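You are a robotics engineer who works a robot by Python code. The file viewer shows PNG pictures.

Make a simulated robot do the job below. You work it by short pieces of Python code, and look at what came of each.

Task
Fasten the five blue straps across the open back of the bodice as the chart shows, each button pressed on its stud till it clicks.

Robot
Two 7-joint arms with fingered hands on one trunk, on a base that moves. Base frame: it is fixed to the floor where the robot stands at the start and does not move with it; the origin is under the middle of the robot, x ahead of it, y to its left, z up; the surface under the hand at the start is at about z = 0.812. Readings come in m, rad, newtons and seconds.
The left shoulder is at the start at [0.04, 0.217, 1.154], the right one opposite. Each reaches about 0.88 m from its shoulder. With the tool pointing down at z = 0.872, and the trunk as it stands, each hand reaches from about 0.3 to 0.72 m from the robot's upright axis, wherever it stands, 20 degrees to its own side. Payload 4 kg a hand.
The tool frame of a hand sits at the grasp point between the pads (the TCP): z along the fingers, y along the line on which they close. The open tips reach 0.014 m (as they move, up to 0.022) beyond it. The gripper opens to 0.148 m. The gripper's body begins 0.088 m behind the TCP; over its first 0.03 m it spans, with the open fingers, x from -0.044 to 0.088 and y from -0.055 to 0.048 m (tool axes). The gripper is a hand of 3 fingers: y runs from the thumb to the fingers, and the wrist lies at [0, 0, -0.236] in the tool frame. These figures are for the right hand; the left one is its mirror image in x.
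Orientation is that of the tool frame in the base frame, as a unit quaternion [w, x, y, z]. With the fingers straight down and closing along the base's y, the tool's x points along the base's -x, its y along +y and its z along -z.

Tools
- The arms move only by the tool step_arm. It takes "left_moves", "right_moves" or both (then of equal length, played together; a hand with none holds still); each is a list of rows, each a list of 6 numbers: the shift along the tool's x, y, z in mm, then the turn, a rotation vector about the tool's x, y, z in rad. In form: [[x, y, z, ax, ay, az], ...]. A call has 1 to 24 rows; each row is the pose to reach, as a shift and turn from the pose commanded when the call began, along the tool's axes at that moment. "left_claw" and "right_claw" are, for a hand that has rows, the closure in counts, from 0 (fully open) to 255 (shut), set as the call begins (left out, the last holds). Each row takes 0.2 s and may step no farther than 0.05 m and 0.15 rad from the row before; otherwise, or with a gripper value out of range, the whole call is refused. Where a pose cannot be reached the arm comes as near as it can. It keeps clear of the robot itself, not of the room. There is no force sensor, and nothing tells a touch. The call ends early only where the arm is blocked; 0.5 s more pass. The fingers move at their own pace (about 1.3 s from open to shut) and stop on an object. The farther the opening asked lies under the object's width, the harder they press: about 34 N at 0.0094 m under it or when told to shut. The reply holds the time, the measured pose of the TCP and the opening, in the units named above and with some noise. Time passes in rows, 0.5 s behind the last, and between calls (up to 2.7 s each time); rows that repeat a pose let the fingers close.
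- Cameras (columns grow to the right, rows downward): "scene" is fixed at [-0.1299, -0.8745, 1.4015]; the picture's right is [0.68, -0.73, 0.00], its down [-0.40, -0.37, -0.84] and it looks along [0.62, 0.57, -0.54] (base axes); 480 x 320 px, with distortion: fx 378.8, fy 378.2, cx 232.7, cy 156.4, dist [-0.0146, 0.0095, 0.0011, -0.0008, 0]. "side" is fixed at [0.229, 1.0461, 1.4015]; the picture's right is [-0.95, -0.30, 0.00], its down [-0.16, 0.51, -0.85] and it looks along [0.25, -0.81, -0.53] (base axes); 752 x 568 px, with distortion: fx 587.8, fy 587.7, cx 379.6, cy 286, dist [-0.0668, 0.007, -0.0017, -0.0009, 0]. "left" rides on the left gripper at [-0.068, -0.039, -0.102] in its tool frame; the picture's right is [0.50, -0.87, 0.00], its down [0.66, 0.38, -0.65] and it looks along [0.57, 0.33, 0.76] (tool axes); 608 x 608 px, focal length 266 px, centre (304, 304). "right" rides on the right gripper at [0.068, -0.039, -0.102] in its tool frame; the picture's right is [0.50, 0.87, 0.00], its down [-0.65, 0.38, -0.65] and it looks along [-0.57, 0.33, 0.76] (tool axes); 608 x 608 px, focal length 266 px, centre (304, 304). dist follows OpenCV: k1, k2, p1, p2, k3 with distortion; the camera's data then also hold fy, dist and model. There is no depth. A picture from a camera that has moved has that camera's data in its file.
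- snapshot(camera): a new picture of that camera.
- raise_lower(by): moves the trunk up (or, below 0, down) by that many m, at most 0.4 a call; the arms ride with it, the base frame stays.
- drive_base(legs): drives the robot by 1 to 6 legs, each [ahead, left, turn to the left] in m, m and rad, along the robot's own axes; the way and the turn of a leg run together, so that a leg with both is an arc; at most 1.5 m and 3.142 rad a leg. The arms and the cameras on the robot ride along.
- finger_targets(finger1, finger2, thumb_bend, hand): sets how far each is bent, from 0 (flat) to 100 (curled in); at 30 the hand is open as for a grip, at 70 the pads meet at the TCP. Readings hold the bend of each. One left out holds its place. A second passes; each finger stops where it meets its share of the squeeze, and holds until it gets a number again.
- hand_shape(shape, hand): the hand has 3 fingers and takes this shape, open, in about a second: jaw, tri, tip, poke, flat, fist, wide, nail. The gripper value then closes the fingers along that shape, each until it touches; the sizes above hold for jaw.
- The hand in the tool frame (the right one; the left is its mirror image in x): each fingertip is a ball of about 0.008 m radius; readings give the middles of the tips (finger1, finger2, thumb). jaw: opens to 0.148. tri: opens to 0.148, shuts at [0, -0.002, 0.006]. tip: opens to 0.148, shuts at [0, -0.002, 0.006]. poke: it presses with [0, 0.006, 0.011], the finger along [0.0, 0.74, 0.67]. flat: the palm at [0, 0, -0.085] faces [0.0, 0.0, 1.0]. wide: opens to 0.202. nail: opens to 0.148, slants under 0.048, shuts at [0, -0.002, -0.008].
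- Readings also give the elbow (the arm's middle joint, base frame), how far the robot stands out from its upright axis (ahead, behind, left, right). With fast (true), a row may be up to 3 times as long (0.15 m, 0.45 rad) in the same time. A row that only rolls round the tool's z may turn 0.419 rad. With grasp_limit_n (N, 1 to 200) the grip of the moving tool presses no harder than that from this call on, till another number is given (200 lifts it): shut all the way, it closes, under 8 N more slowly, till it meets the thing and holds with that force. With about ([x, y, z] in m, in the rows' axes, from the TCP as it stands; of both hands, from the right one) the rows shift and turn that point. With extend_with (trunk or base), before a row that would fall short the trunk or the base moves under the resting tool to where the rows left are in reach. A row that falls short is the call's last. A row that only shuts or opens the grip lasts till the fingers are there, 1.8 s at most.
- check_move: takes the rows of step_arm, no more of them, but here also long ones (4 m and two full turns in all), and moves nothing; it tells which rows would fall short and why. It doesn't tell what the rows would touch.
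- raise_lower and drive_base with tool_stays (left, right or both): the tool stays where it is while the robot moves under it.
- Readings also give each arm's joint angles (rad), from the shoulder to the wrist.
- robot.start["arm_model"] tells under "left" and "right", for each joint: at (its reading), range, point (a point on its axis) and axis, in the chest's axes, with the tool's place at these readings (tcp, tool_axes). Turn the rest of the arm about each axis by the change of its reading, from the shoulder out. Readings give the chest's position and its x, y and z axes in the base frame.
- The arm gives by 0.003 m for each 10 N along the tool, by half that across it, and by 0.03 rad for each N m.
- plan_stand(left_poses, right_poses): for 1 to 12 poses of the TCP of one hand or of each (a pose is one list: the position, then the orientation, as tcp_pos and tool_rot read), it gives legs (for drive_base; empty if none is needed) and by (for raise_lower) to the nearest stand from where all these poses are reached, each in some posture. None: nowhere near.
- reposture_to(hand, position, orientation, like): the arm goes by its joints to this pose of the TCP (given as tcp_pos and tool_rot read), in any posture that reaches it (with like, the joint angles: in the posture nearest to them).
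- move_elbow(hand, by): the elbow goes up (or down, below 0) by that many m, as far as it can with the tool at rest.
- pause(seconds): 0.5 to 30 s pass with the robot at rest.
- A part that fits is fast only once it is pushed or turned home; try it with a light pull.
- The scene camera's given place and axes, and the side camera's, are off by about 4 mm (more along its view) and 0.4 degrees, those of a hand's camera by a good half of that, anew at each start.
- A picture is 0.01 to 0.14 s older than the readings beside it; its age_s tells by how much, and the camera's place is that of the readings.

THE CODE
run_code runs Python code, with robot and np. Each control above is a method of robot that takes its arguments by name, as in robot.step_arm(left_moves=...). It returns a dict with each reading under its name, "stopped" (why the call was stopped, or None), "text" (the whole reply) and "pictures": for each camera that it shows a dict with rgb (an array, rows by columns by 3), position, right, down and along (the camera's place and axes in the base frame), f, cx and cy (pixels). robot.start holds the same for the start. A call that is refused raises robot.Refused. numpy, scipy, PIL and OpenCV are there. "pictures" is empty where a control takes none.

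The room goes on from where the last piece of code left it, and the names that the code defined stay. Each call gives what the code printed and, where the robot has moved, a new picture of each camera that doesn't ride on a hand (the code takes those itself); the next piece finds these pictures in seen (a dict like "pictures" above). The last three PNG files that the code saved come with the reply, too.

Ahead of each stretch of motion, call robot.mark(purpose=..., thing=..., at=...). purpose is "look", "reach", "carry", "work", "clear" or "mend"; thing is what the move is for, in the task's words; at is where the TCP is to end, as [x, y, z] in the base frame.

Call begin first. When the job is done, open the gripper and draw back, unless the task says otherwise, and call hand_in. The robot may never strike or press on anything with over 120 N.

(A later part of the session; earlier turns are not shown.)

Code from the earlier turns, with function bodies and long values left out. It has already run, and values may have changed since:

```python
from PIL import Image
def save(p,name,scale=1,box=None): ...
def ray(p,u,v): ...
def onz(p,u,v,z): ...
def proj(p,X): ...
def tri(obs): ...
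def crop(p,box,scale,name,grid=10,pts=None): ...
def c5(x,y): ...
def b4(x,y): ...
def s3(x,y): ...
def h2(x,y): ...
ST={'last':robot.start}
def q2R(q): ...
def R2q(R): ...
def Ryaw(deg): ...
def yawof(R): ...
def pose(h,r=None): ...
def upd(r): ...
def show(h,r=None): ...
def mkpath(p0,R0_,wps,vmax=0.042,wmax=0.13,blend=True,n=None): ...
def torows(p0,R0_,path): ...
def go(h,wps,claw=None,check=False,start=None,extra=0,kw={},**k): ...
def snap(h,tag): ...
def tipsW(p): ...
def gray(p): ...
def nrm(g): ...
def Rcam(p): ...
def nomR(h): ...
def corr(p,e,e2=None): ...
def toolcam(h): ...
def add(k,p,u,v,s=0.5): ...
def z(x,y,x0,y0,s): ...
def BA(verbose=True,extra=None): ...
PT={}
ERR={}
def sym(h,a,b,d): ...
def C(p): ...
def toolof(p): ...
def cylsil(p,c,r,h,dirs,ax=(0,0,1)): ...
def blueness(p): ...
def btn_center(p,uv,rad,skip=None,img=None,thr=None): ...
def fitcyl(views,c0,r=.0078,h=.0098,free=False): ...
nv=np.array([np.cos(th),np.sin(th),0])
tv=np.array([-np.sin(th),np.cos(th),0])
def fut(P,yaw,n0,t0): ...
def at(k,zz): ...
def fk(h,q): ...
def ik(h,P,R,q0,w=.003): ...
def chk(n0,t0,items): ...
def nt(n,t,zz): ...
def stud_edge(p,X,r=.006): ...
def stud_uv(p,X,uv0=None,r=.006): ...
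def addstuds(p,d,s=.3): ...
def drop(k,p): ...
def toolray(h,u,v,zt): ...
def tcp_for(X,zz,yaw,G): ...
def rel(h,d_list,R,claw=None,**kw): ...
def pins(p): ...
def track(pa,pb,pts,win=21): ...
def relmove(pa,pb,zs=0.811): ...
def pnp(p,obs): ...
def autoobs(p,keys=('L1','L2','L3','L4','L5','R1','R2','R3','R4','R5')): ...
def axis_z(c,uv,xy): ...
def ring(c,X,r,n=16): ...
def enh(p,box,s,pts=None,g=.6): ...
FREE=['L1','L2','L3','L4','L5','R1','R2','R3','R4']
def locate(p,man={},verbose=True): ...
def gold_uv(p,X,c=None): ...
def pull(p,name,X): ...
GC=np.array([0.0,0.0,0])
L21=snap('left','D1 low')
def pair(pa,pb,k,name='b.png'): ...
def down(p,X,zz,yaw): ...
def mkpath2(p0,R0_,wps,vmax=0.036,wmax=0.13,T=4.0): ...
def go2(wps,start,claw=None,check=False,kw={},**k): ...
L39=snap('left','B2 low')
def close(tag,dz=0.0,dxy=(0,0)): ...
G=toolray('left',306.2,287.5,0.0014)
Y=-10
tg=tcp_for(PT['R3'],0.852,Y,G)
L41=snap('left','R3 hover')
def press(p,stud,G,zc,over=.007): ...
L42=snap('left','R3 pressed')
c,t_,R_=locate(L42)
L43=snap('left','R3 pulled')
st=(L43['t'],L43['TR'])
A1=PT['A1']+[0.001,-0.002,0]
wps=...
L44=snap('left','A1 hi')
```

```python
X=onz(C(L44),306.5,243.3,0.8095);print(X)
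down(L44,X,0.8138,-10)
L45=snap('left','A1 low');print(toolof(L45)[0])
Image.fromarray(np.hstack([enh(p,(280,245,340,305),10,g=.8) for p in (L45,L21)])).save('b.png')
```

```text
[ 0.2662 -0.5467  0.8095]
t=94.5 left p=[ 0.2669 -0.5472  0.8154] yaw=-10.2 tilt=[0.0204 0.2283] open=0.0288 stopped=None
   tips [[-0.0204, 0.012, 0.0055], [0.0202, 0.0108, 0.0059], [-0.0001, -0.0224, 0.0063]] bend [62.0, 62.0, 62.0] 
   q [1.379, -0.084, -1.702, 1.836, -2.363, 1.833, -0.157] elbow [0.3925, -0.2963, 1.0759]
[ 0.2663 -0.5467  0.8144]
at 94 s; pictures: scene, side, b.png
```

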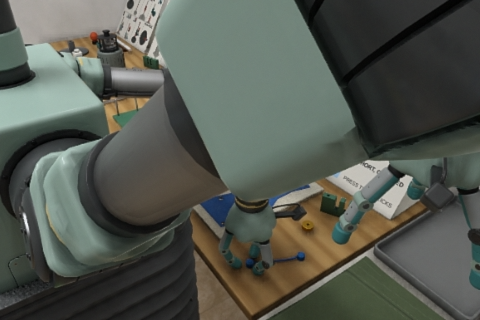

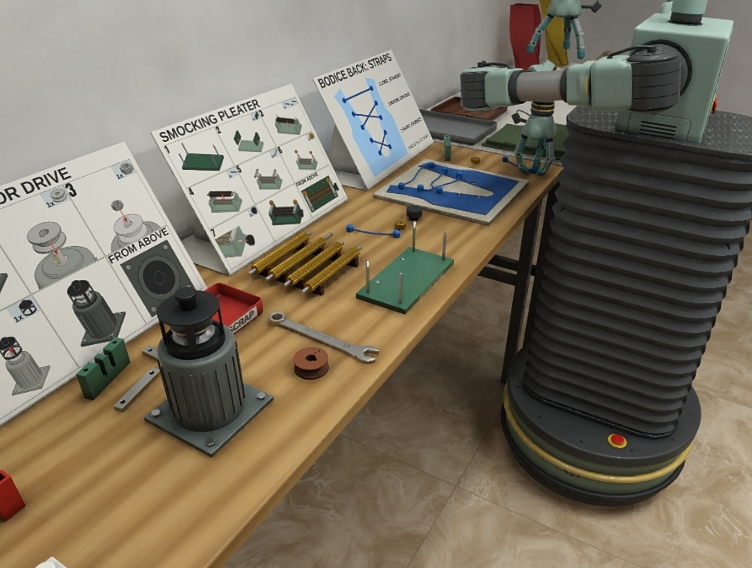

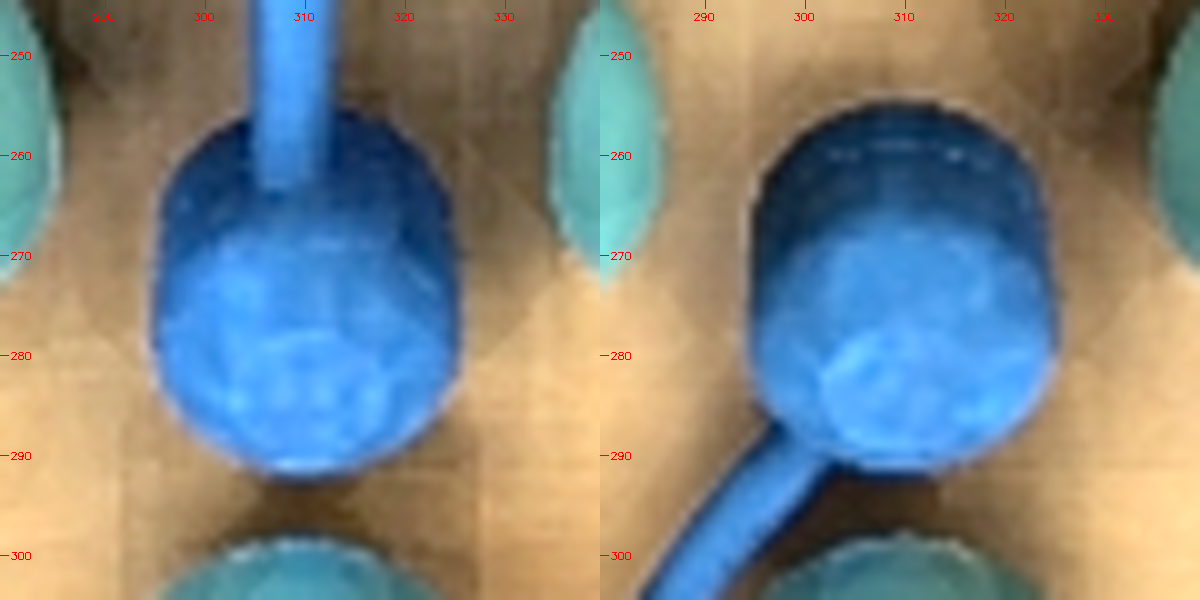

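```python
L46=close('A1 grip',0.0005)
print('opening',ST['last']['left_opening'])
robot.mark(purpose='carry',thing='short blue strap',at=[0.4297,-0.2996,0.829])
st=toolof(L46);land=nt(0.455,-0.240,0);Y=0
wps=[(st[0]+[0.003,-0.002,0.035],Ryaw(-10)),([0.30,-0.567,0.905],Ryaw(-10)),([0.325,-0.56,0.96],Ryaw(-8)),(land+[0,0,0.968],Ryaw(-2)),(land+[0,0,0.895],Ryaw(Y)),tcp_for(PT['L2'],0.852,Y,GC)]
path=go2(wps,st,check=True,vmax=0.034,T=3.3)
if ST['last']['left_opening']>0.005:
    r=go2(wps,st,vmax=0.034,T=3.3)
    L47=snap('left','L2 hover');c,t_,R_=locate(L47)
    crop(L47,(260,210,360,310),10,'b.png',pts=ring(c,PT['L2'],.0064));save(L47,'a.png',2)
    s=snap('side','');crop(s,(400,140,520,215),10,'c.png')
```

```text
t=96.2 left p=[ 0.2668 -0.5465  0.817 ] yaw=-10.2 tilt=[0.0204 0.2283] open=0.0096 stopped=None
   tips [[-0.0115, 0.0073, 0.0064], [0.0109, 0.0054, 0.005], [-0.0003, -0.01, 0.0062]] bend [67.0, 68.0, 68.0] 
   q [1.379, -0.086, -1.702, 1.836, -2.363, 1.833, -0.155] elbow [0.3938, -0.2987, 1.0737]
[ 0.267  -0.5473  0.8141]
opening 0.0096
19 every row is in reach
t=100.6 left p=[ 0.4302 -0.2971  0.8516] yaw=0.0 tilt=[0.1146 0.2292] open=0.0095 stopped=None
   tips [[-0.0115, 0.0073, 0.0064], [0.0109, 0.0054, 0.005], [-0.0003, -0.01, 0.0062]] bend [67.0, 68.0, 68.0] 
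   q [1.447, 0.7, -1.623, 2.053, -2.286, 1.812, -0.548] elbow [0.3994, -0.0171, 1.1151]
['L2', 'R2', 'pin', 'pinM', 'pinO'] tool [ 0.4292 -0.2966  0.8511] cam-reading [ 0.4283 -0.2991  0.8522] res [ 0.1  0.2 -0.2  0.   0.4 -0.1 -0.2 -0.2  0.1  0.1]
at 101 s; pictures: scene, side, b.png, a.png, c.png
```

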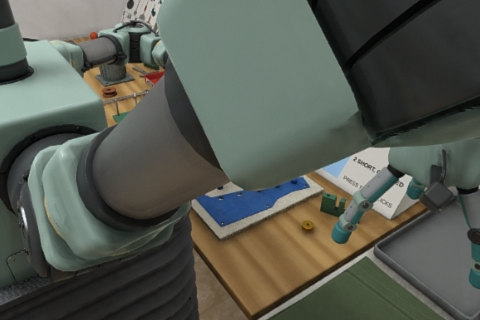

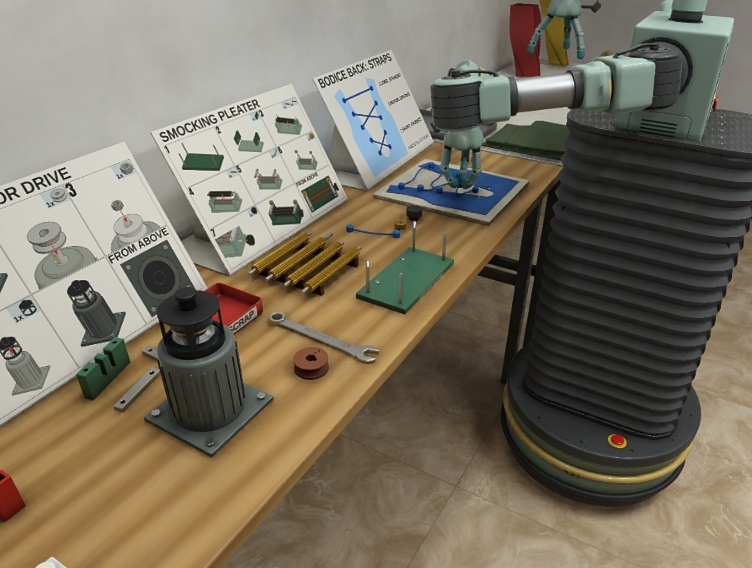

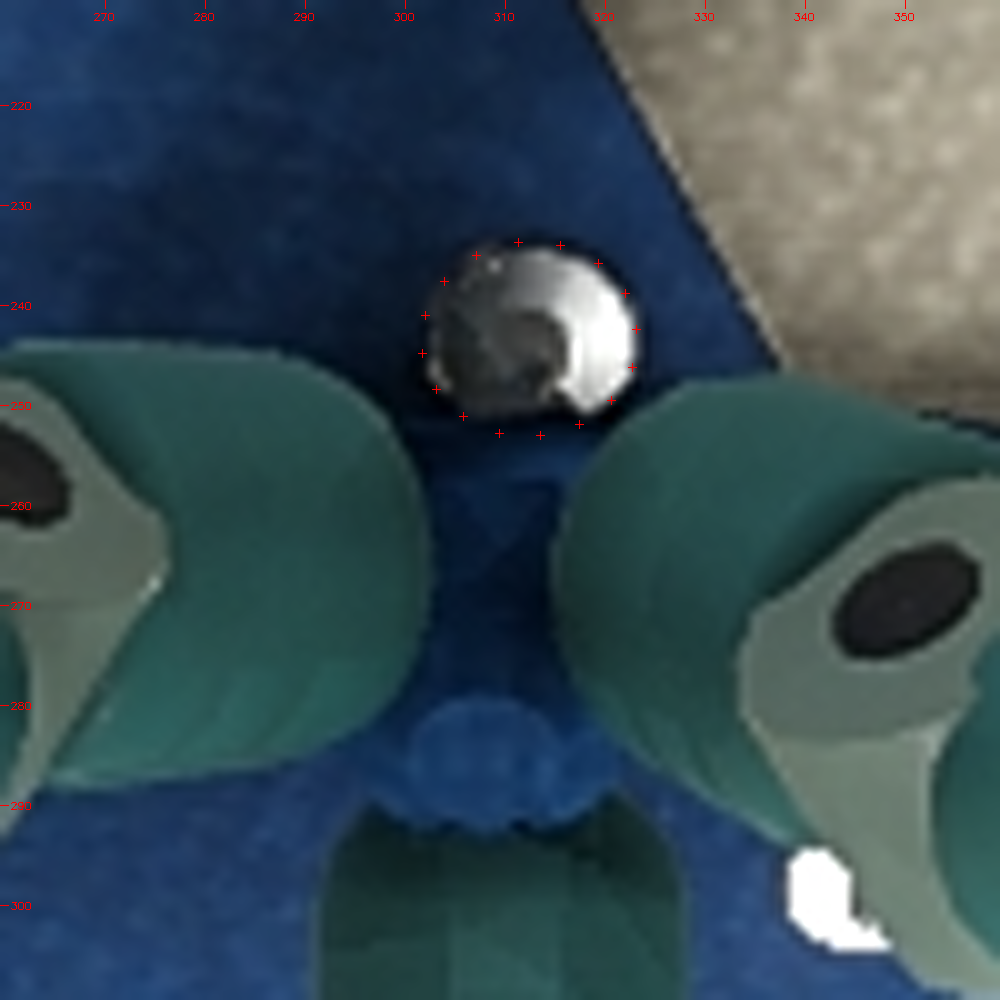

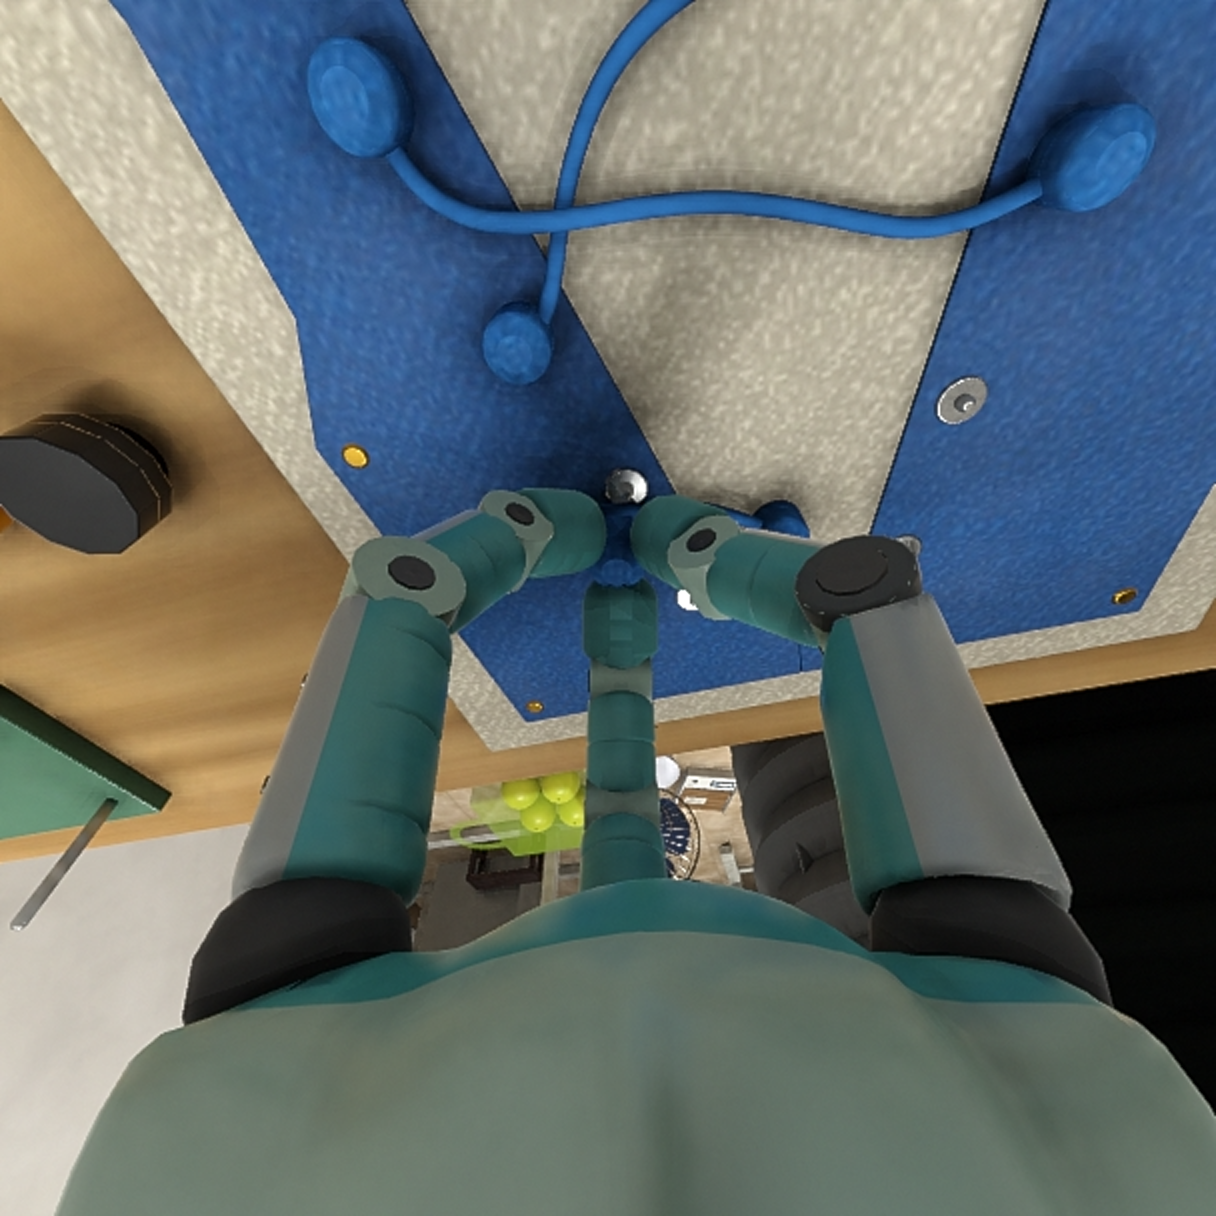

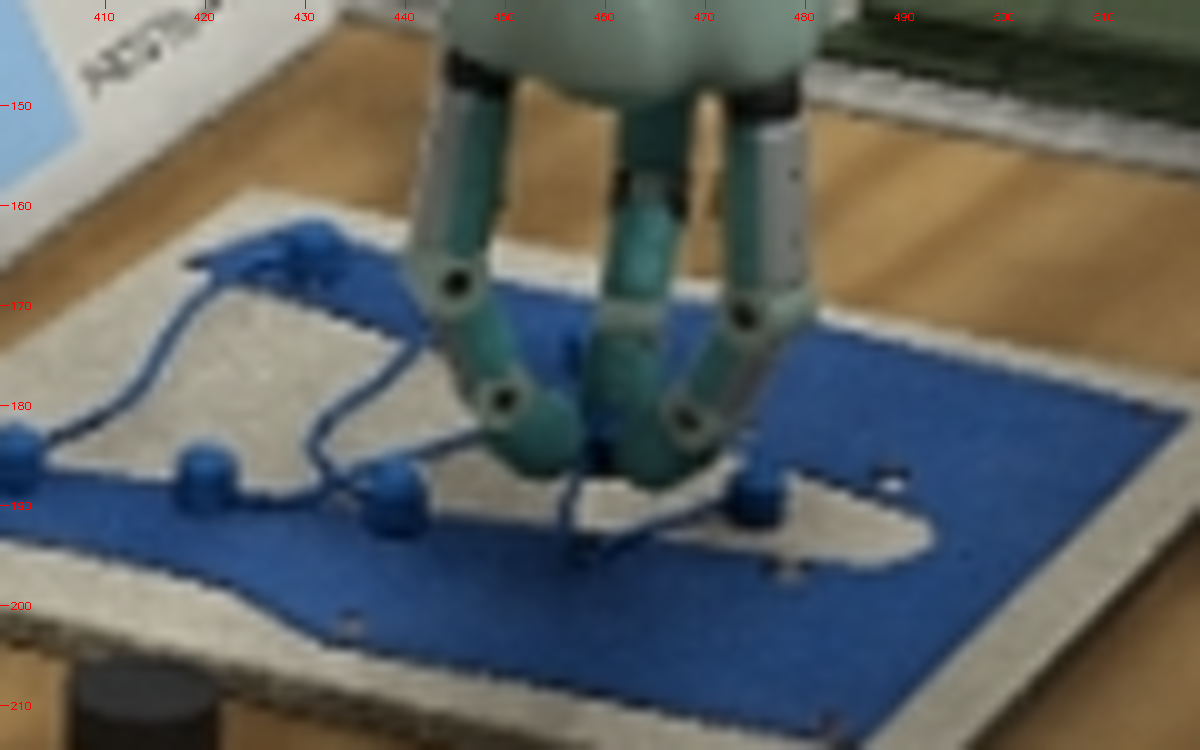

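```python
sdc=corr(s,ERR['side']);A2b=onz(sdc,*z(757,493,400,140,10),0.818);print('free end',A2b,A2b@nv,A2b@tv)
G=toolray('left',308.1,285.4,0.0);print(G)
robot.mark(purpose='work',thing='button of the short strap onto the second left stud',at=[0.430,-0.300,0.829])
press(L47,'L2',G,0.829)
L48=snap('left','L2 pressed');FREE.remove('L2');c,t_,R_=locate(L48);print('button',t_+R_.apply(G),PT['L2'])
pull(L48,'second left stud',PT['L2'])
L49=snap('left','L2 pulled');c2,t2,R2=locate(L49)
pair(L48,L49,'L2');save(L49,'a.png',2)
```

```text
free end [ 0.3942 -0.3326  0.818 ] 0.457724799896276 -0.23780097049951154
[0.0001 0.0007 0.    ]
correction [ 0.2634 -3.2487  0.    ] drop 0.022117486906810147
t=102.4 left p=[ 0.431  -0.3014  0.8297] yaw=0.2 tilt=[0.3435 0.1153] open=0.0099 stopped=None
   tips [[-0.0119, 0.0063, 0.0056], [0.0098, 0.0057, 0.0047], [0.0005, -0.0106, 0.005]] bend [67.0, 69.0, 68.0] 
   q [1.403, 0.682, -1.641, 2.025, -2.323, 1.775, -0.532] elbow [0.4008, -0.0247, 1.0991]
['L1', 'R2', 'pin', 'pinM', 'pinO'] tool [ 0.4309 -0.3017  0.8289] cam-reading [ 0.4306 -0.3021  0.8286] res [-0.1 -0.  -0.   0.  -0.3 -0.   0.2 -0.   0.1 -0. ]
button [ 0.4308 -0.301   0.8289] [ 0.4296 -0.2996  0.813 ]
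t=103.8 left p=[ 0.4295 -0.3005  0.8393] yaw=0.1 tilt=[0.1145 0.1147] open=0.0089 stopped=None
   tips [[-0.0102, 0.0058, 0.004], [0.0093, 0.0048, 0.0046], [-0.0001, -0.0096, 0.0044]] bend [68.0, 69.0, 68.0] 
   q [1.421, 0.688, -1.635, 2.037, -2.307, 1.787, -0.538] elbow [0.4046, -0.0232, 1.1062]
['L1', 'R2', 'pin', 'pinM', 'pinO'] tool [ 0.4299 -0.3004  0.8375] cam-reading [ 0.4301 -0.3014  0.8379] res [-0.1 -0.2 -0.1  0.1 -0.3  0.   0.1  0.1  0.2  0. ]
at 104 s; pictures: scene, side, b.png, a.png
```

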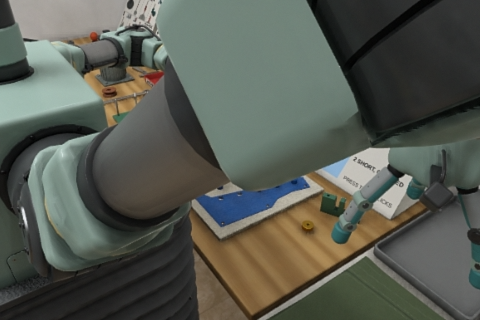

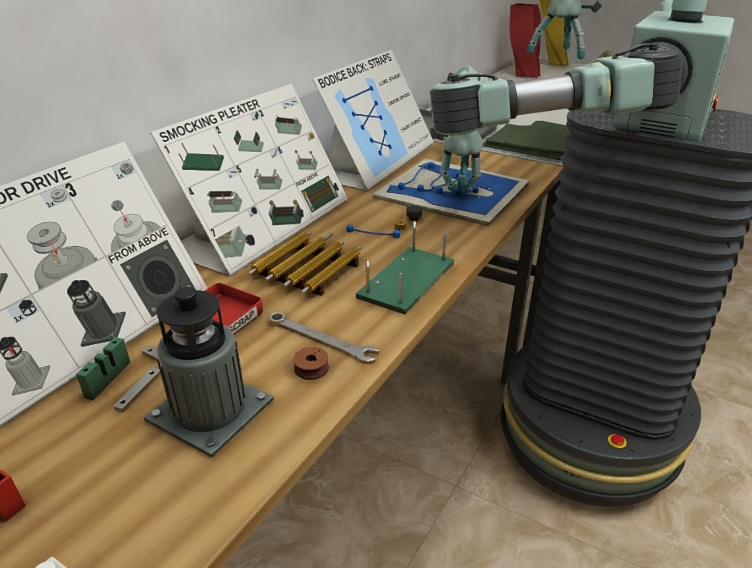

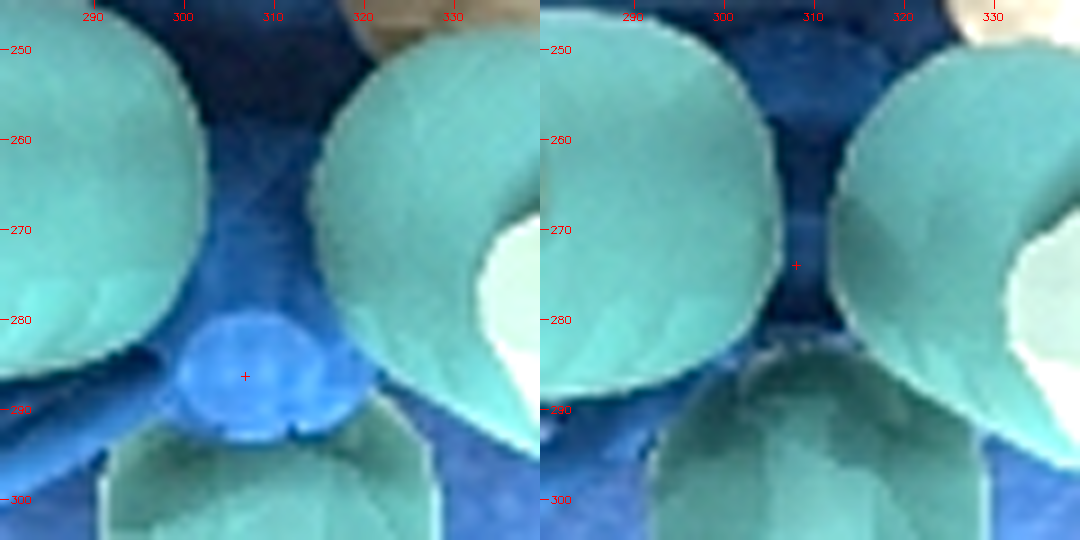

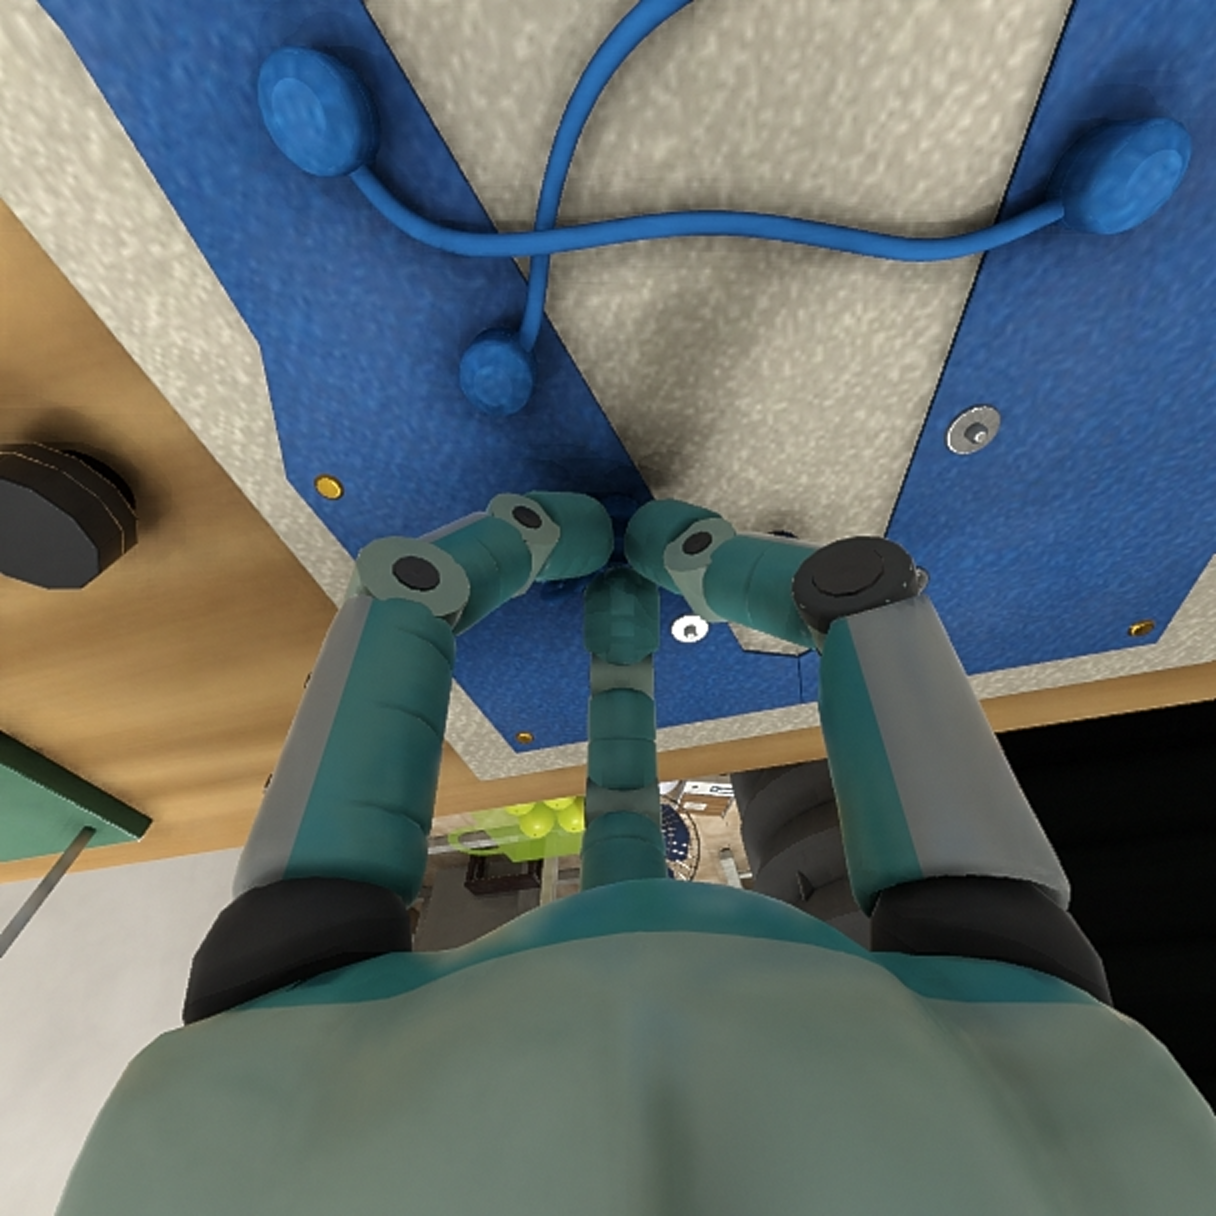

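```python
robot.mark(purpose='reach',thing='free button of the short strap',at=[0.395,-0.335,0.828])
st=(L49['t'],L49['TR']);A2b=A2b+[0.001,-0.002,0]
r=go2([(st[0]+[-0.002,-0.002,0.034],Ryaw(0)),tcp_for(A2b,0.866,-6,GC)],st,claw=204,T=2.5,vmax=0.025,kw=dict(grasp_limit_n=20))
L50=snap('left','A2 hi');c,t_,R_=locate(L50)
crop(L50,(260,190,360,290),10,'b.png',pts=[proj(c,A2b)]);save(L50,'a.png',2)
```

```text
t=105.4 left p=[ 0.3934 -0.3353  0.8685] yaw=-5.6 tilt=[0.0225 0.4577] open=0.0279 stopped=None
   tips [[-0.0193, 0.0111, 0.0062], [0.0201, 0.0104, 0.0053], [-0.0001, -0.0233, 0.0066]] bend [62.0, 62.0, 63.0] 
   q [1.478, 0.592, -1.621, 2.122, -2.281, 1.854, -0.492] elbow [0.4151, -0.0584, 1.1218]
['R2', 'pin', 'pinM', 'pinO'] tool [ 0.3948 -0.3349  0.8665] cam-reading [ 0.3936 -0.335   0.8666] res [-0.1  0.1 -0.2  0.   0.1 -0.1  0.1 -0. ]
at 105 s; pictures: scene, side, b.png, a.png
```

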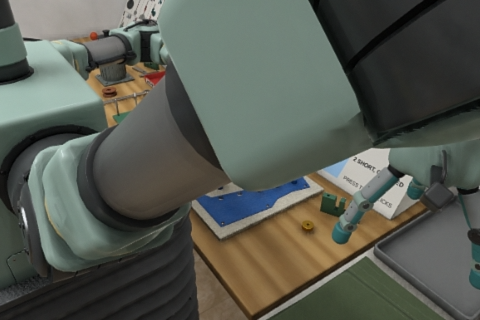

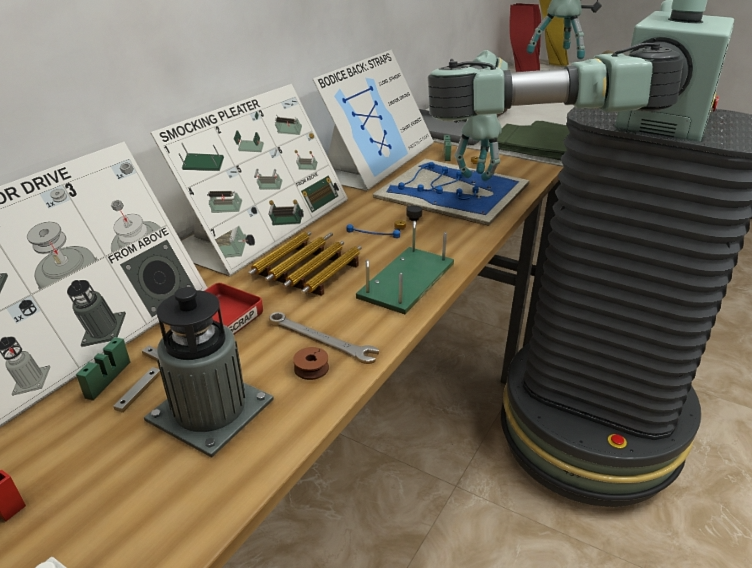

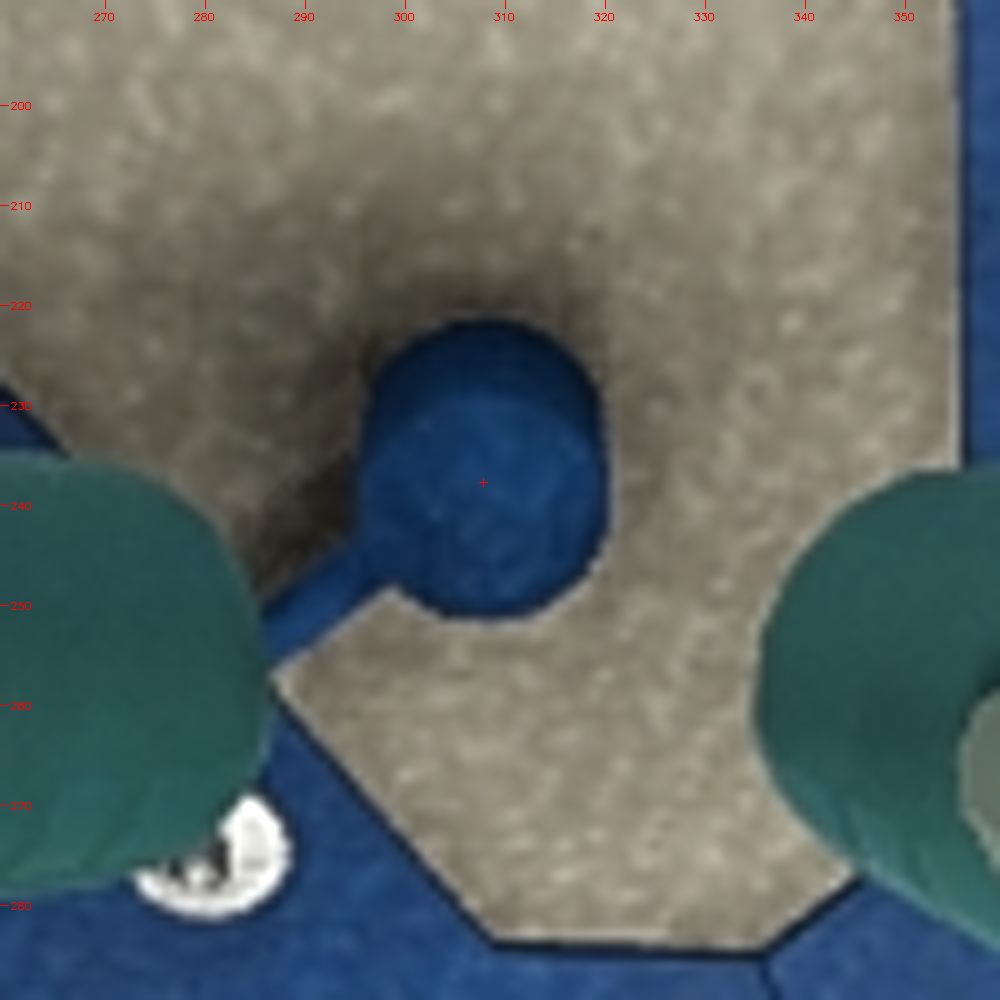

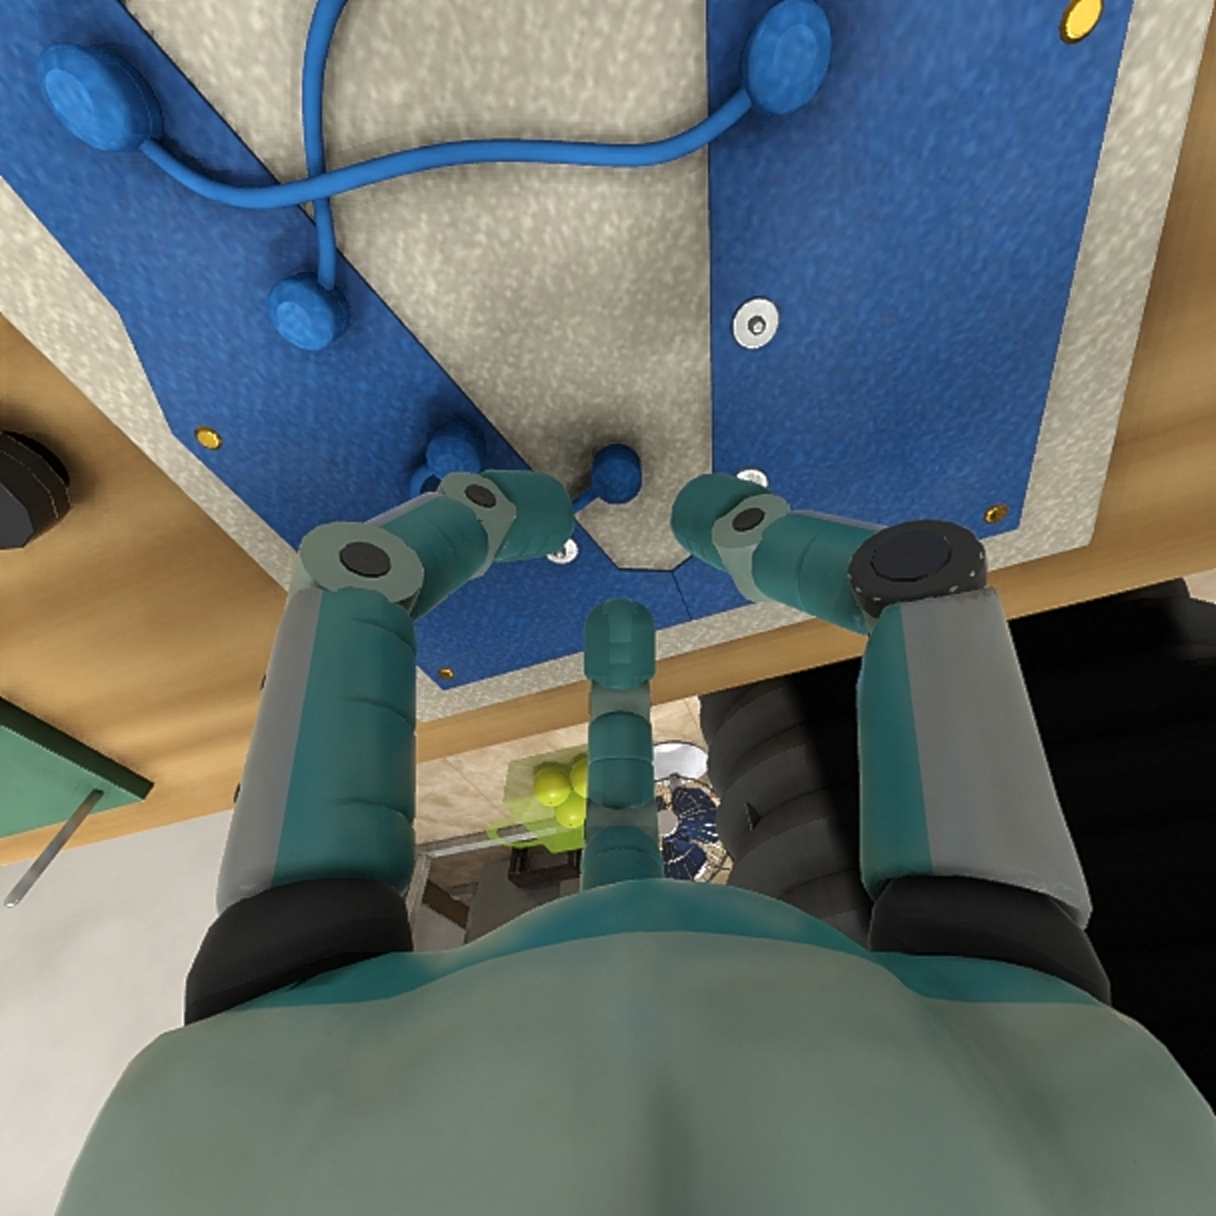

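```python
X=onz(c,307.8,239.9,0.8222);print(X)
Y=-14
down(L50,X,0.8268,Y)
L51=snap('left','A2 low');c,t_,R_=locate(L51);off=R_.inv().apply(X-t_);print('offset',off)
crop(L51,(260,230,360,330),10,'c.png',pts=[proj(c,X)])
if np.linalg.norm(off[:2])<.003 and .003<off[2]<.0065:
    L52=close('A2 grip',0.0)
    if ST['last']['left_opening']>0.005:
        robot.mark(purpose='carry',thing='free button of the short strap',at=[0.3655,-0.3665,0.829])
        r=go2([(t_+[0,0,0.024],R_),tcp_for(PT['R1'],0.852,Y,np.array([.0005,.001,0]))],(t_,R_),T=2.5,vmax=0.022)
        L53=snap('left','R1 hover');c,t_,R_=locate(L53)
        crop(L53,(260,210,360,310),10,'b.png',pts=ring(c,PT['R1'],.0064));save(L53,'a.png',2)
```

```text
[ 0.3959 -0.335   0.8222]
t=106.8 left p=[ 0.396  -0.3364  0.8273] yaw=-14.0 tilt=[ 0.1994 -0.2553] open=0.0279 stopped=None
   tips [[-0.0193, 0.0111, 0.0062], [0.0201, 0.0117, 0.0063], [-0.0001, -0.0233, 0.0066]] bend [62.0, 62.0, 63.0] 
   q [1.417, 0.592, -1.684, 2.096, -2.332, 1.756, -0.606] elbow [0.4129, -0.0551, 1.0997]
['L1', 'R2', 'pin', 'pinM', 'pinO'] tool [ 0.3958 -0.335   0.8263] cam-reading [ 0.394  -0.3362  0.8263] res [-0.2  0.1  0.  -0.   0.   0.   0.1 -0.1  0.   0. ]
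offset [-0.0001  0.0001  0.0041]
t=108.1 left p=[ 0.3957 -0.3365  0.8269] yaw=-14.1 tilt=[ 0.2134 -0.142 ] open=0.0096 stopped=None
   tips [[-0.0105, 0.0061, 0.0057], [0.0112, 0.0071, 0.0058], [-0.0005, -0.0104, 0.0047]] bend [67.0, 68.0, 68.0] 
   q [1.417, 0.59, -1.684, 2.094, -2.332, 1.758, -0.606] elbow [0.4109, -0.0548, 1.0999]
[ 0.3952 -0.3358  0.826 ]
t=109.7 left p=[ 0.3663 -0.3682  0.8517] yaw=-14.0 tilt=[-0.3131  0.2693] open=0.0096 stopped=None
   tips [[-0.0105, 0.0061, 0.0057], [0.0112, 0.0071, 0.0058], [-0.0005, -0.0104, 0.0047]] bend [67.0, 68.0, 68.0] 
   q [1.456, 0.485, -1.655, 2.14, -2.307, 1.831, -0.499] elbow [0.4234, -0.0956, 1.1106]
['R1', 'R2', 'pinM', 'pinO'] tool [ 0.366  -0.3676  0.8514] cam-reading [ 0.3661 -0.3691  0.8528] res [ 0.2 -0.1 -0.1  0.  -0.  -0.1 -0.   0.1]
at 110 s; pictures: scene, side, c.png, b.png, a.png
```

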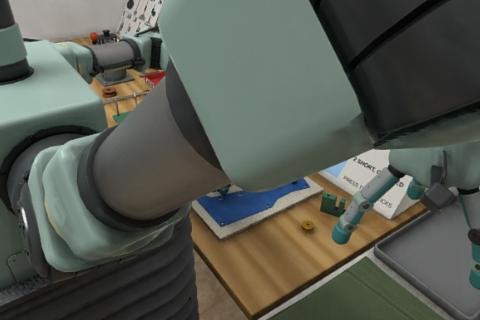

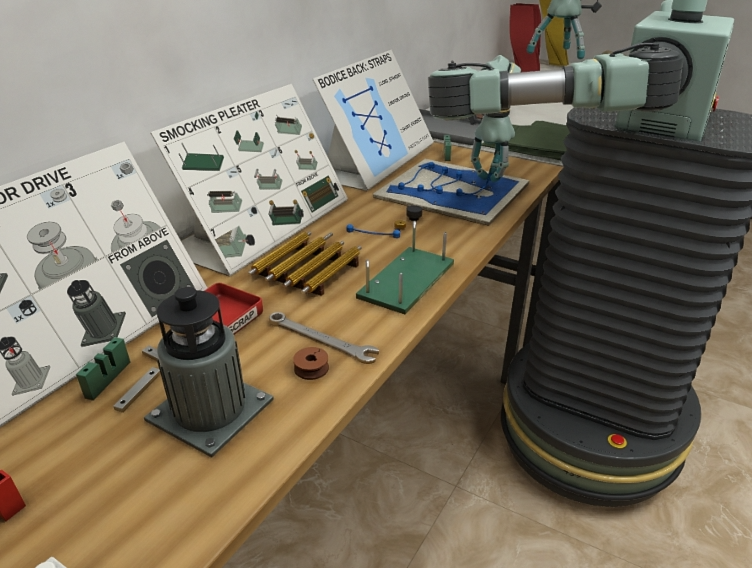

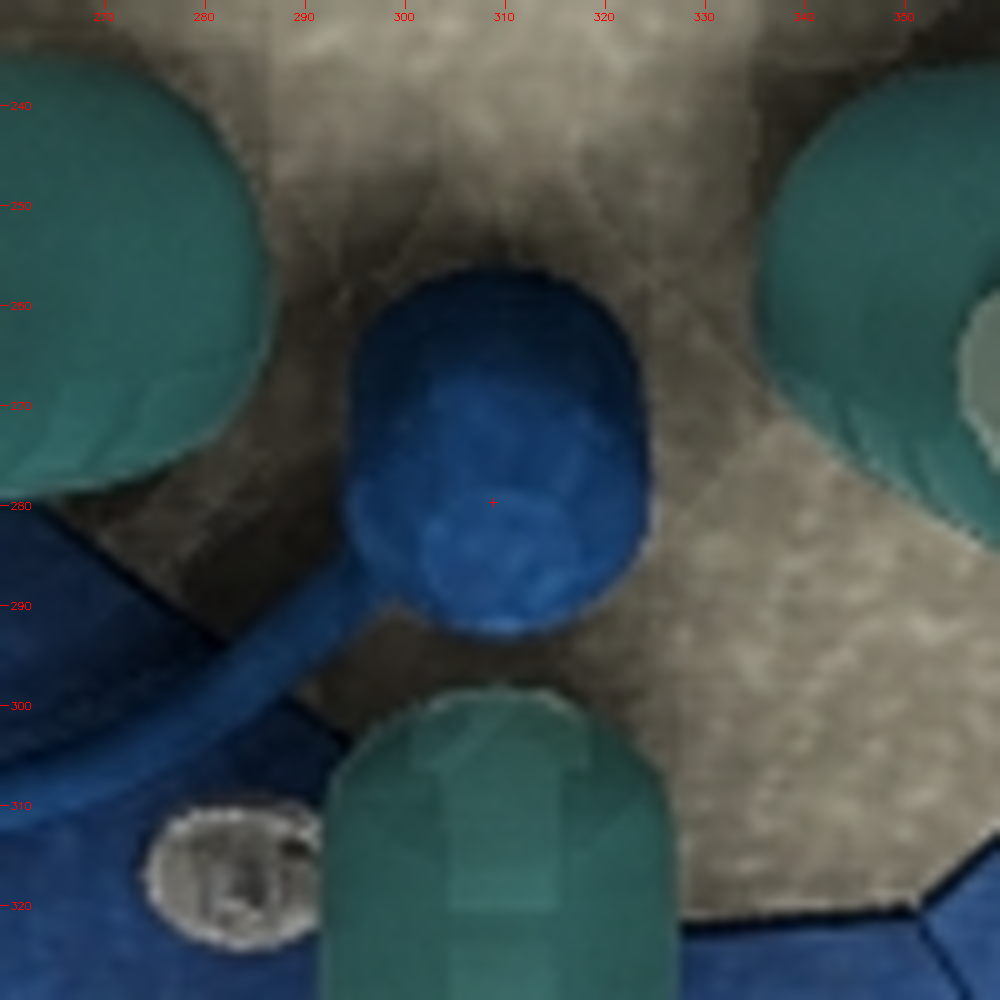

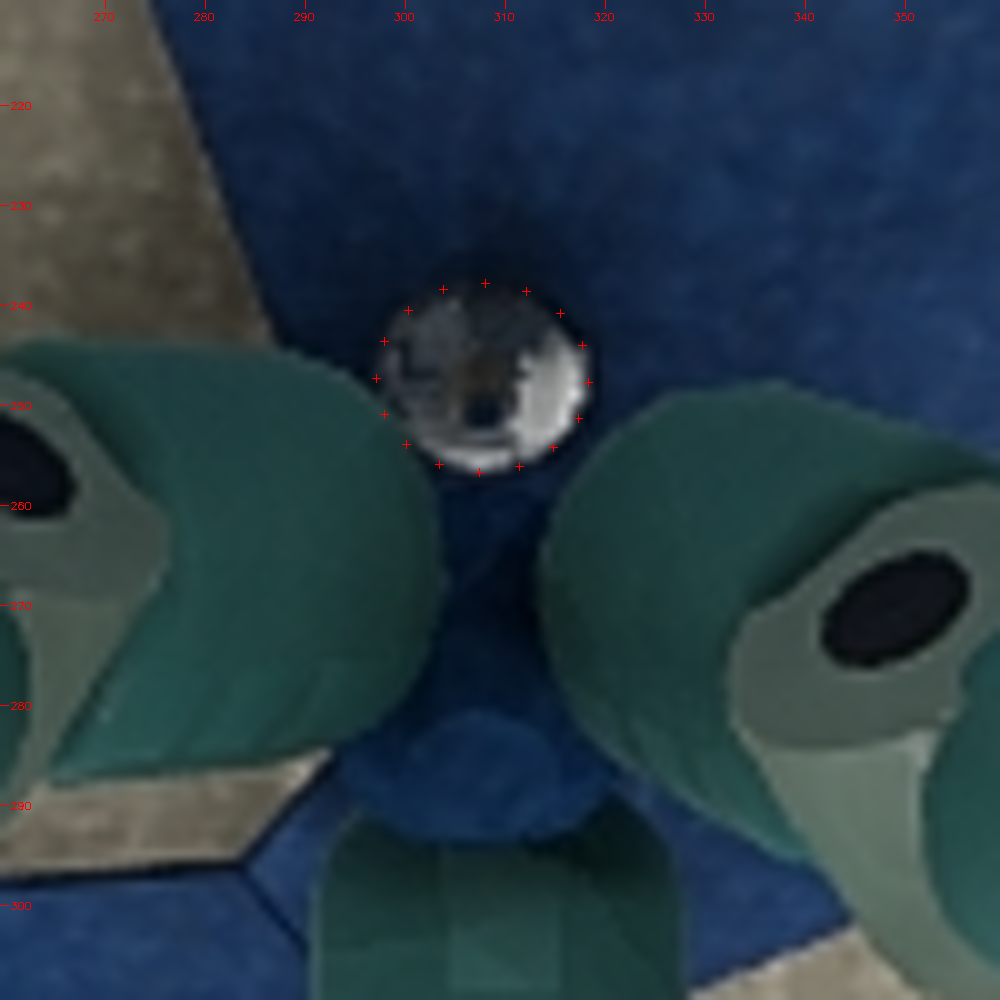

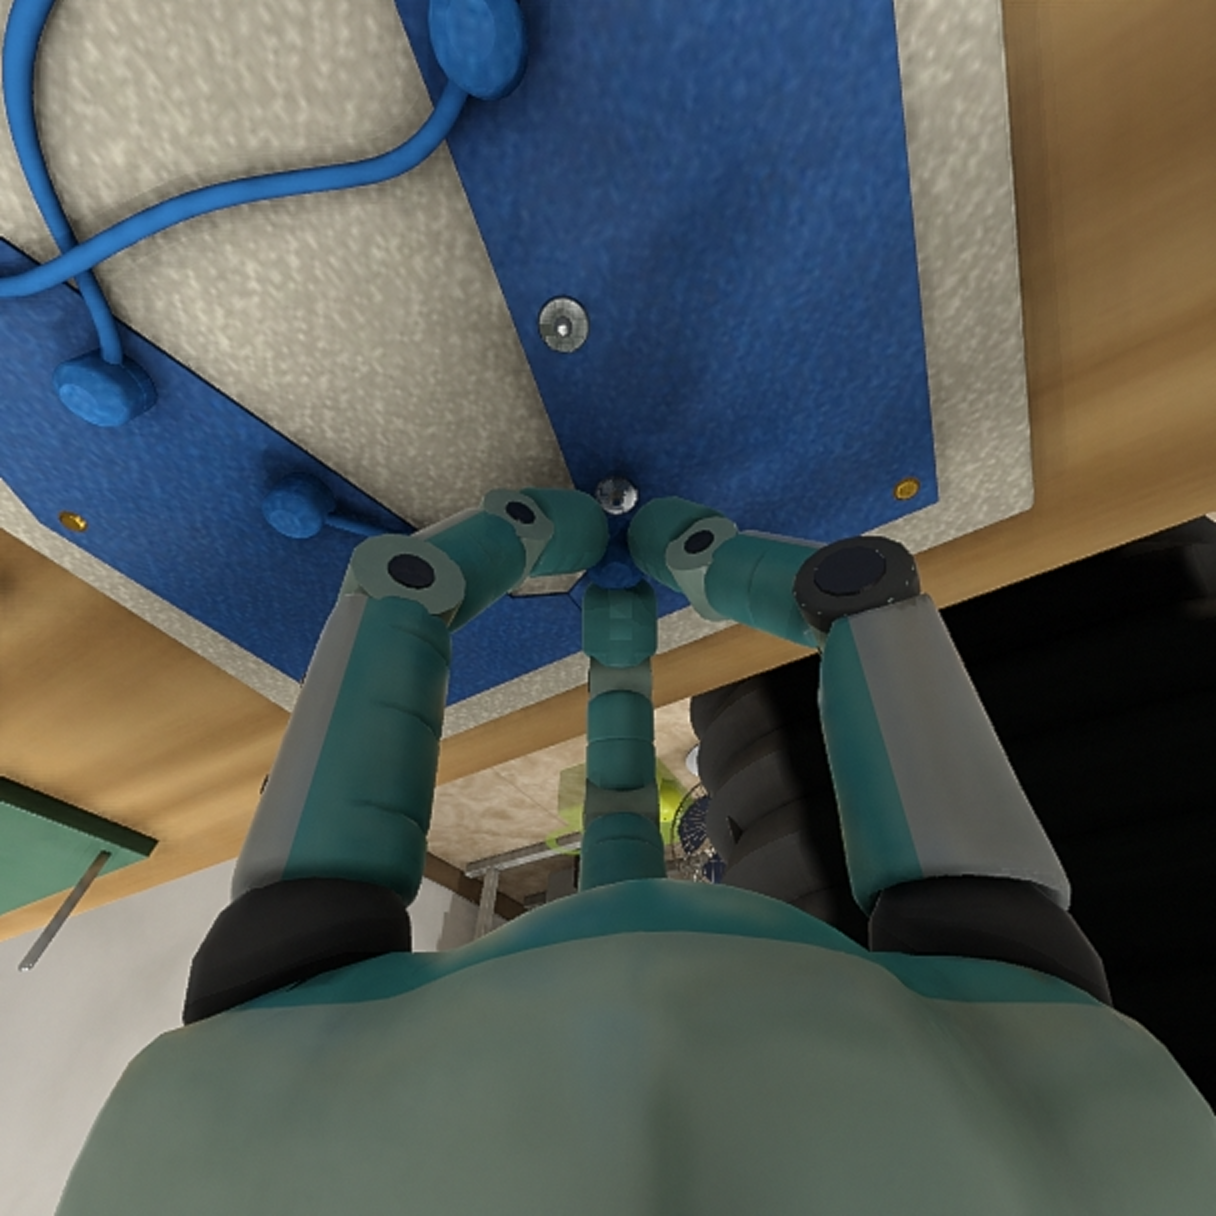

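```python
G=toolray('left',307.7,286.8,-0.0003);print(G)
robot.mark(purpose='work',thing='button of the short strap onto the bottom right stud',at=[0.3657,-0.3678,0.829])
press(L53,'R1',G,0.8283)
L54=snap('left','R1 pressed');FREE.remove('R1');c,t_,R_=locate(L54);print('button',t_+R_.apply(G),PT['R1'])
pull(L54,'bottom right stud',PT['R1'])
L55=snap('left','R1 pulled');c2,t2,R2=locate(L55)
pair(L54,L55,'R1')
```

```text
[ 0.0005  0.0012 -0.0003]
correction [-0.6384  0.2568  0.    ] drop 0.023087679414522277
t=111.4 left p=[ 0.3656 -0.3692  0.8291] yaw=-14.0 tilt=[0. 0.] open=0.0097 stopped=None
   tips [[-0.0119, 0.0058, 0.0063], [0.0112, 0.0072, 0.0046], [0.0, -0.0097, 0.0054]] bend [67.0, 68.0, 68.0] 
   q [1.4, 0.483, -1.667, 2.121, -2.365, 1.813, -0.503] elbow [0.4197, -0.095, 1.093]
['R2', 'pinO'] tool [ 0.3662 -0.3687  0.8281] cam-reading [ 0.3652 -0.369   0.828 ] res [-0. -0. -0.  0.]
button [ 0.3659 -0.3675  0.8284] [ 0.3654 -0.3665  0.8127]
t=113.0 left p=[ 0.365  -0.3689  0.8376] yaw=-14.0 tilt=[-0.2136  0.1418] open=0.0083 stopped=None
   tips [[-0.0129, 0.0068, 0.0062], [0.0103, 0.0052, 0.0057], [0.0, -0.0097, 0.0054]] bend [66.0, 68.0, 68.0] 
   q [1.417, 0.482, -1.66, 2.131, -2.347, 1.826, -0.499] elbow [0.4196, -0.0943, 1.0987]
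['R2', 'pinM', 'pinO'] tool [ 0.365  -0.3685  0.8356] cam-reading [ 0.3643 -0.3696  0.8369] res [-0.1  0.1  0.  -0.1  0.1  0. ]
at 113 s; pictures: scene, side, b.png
```

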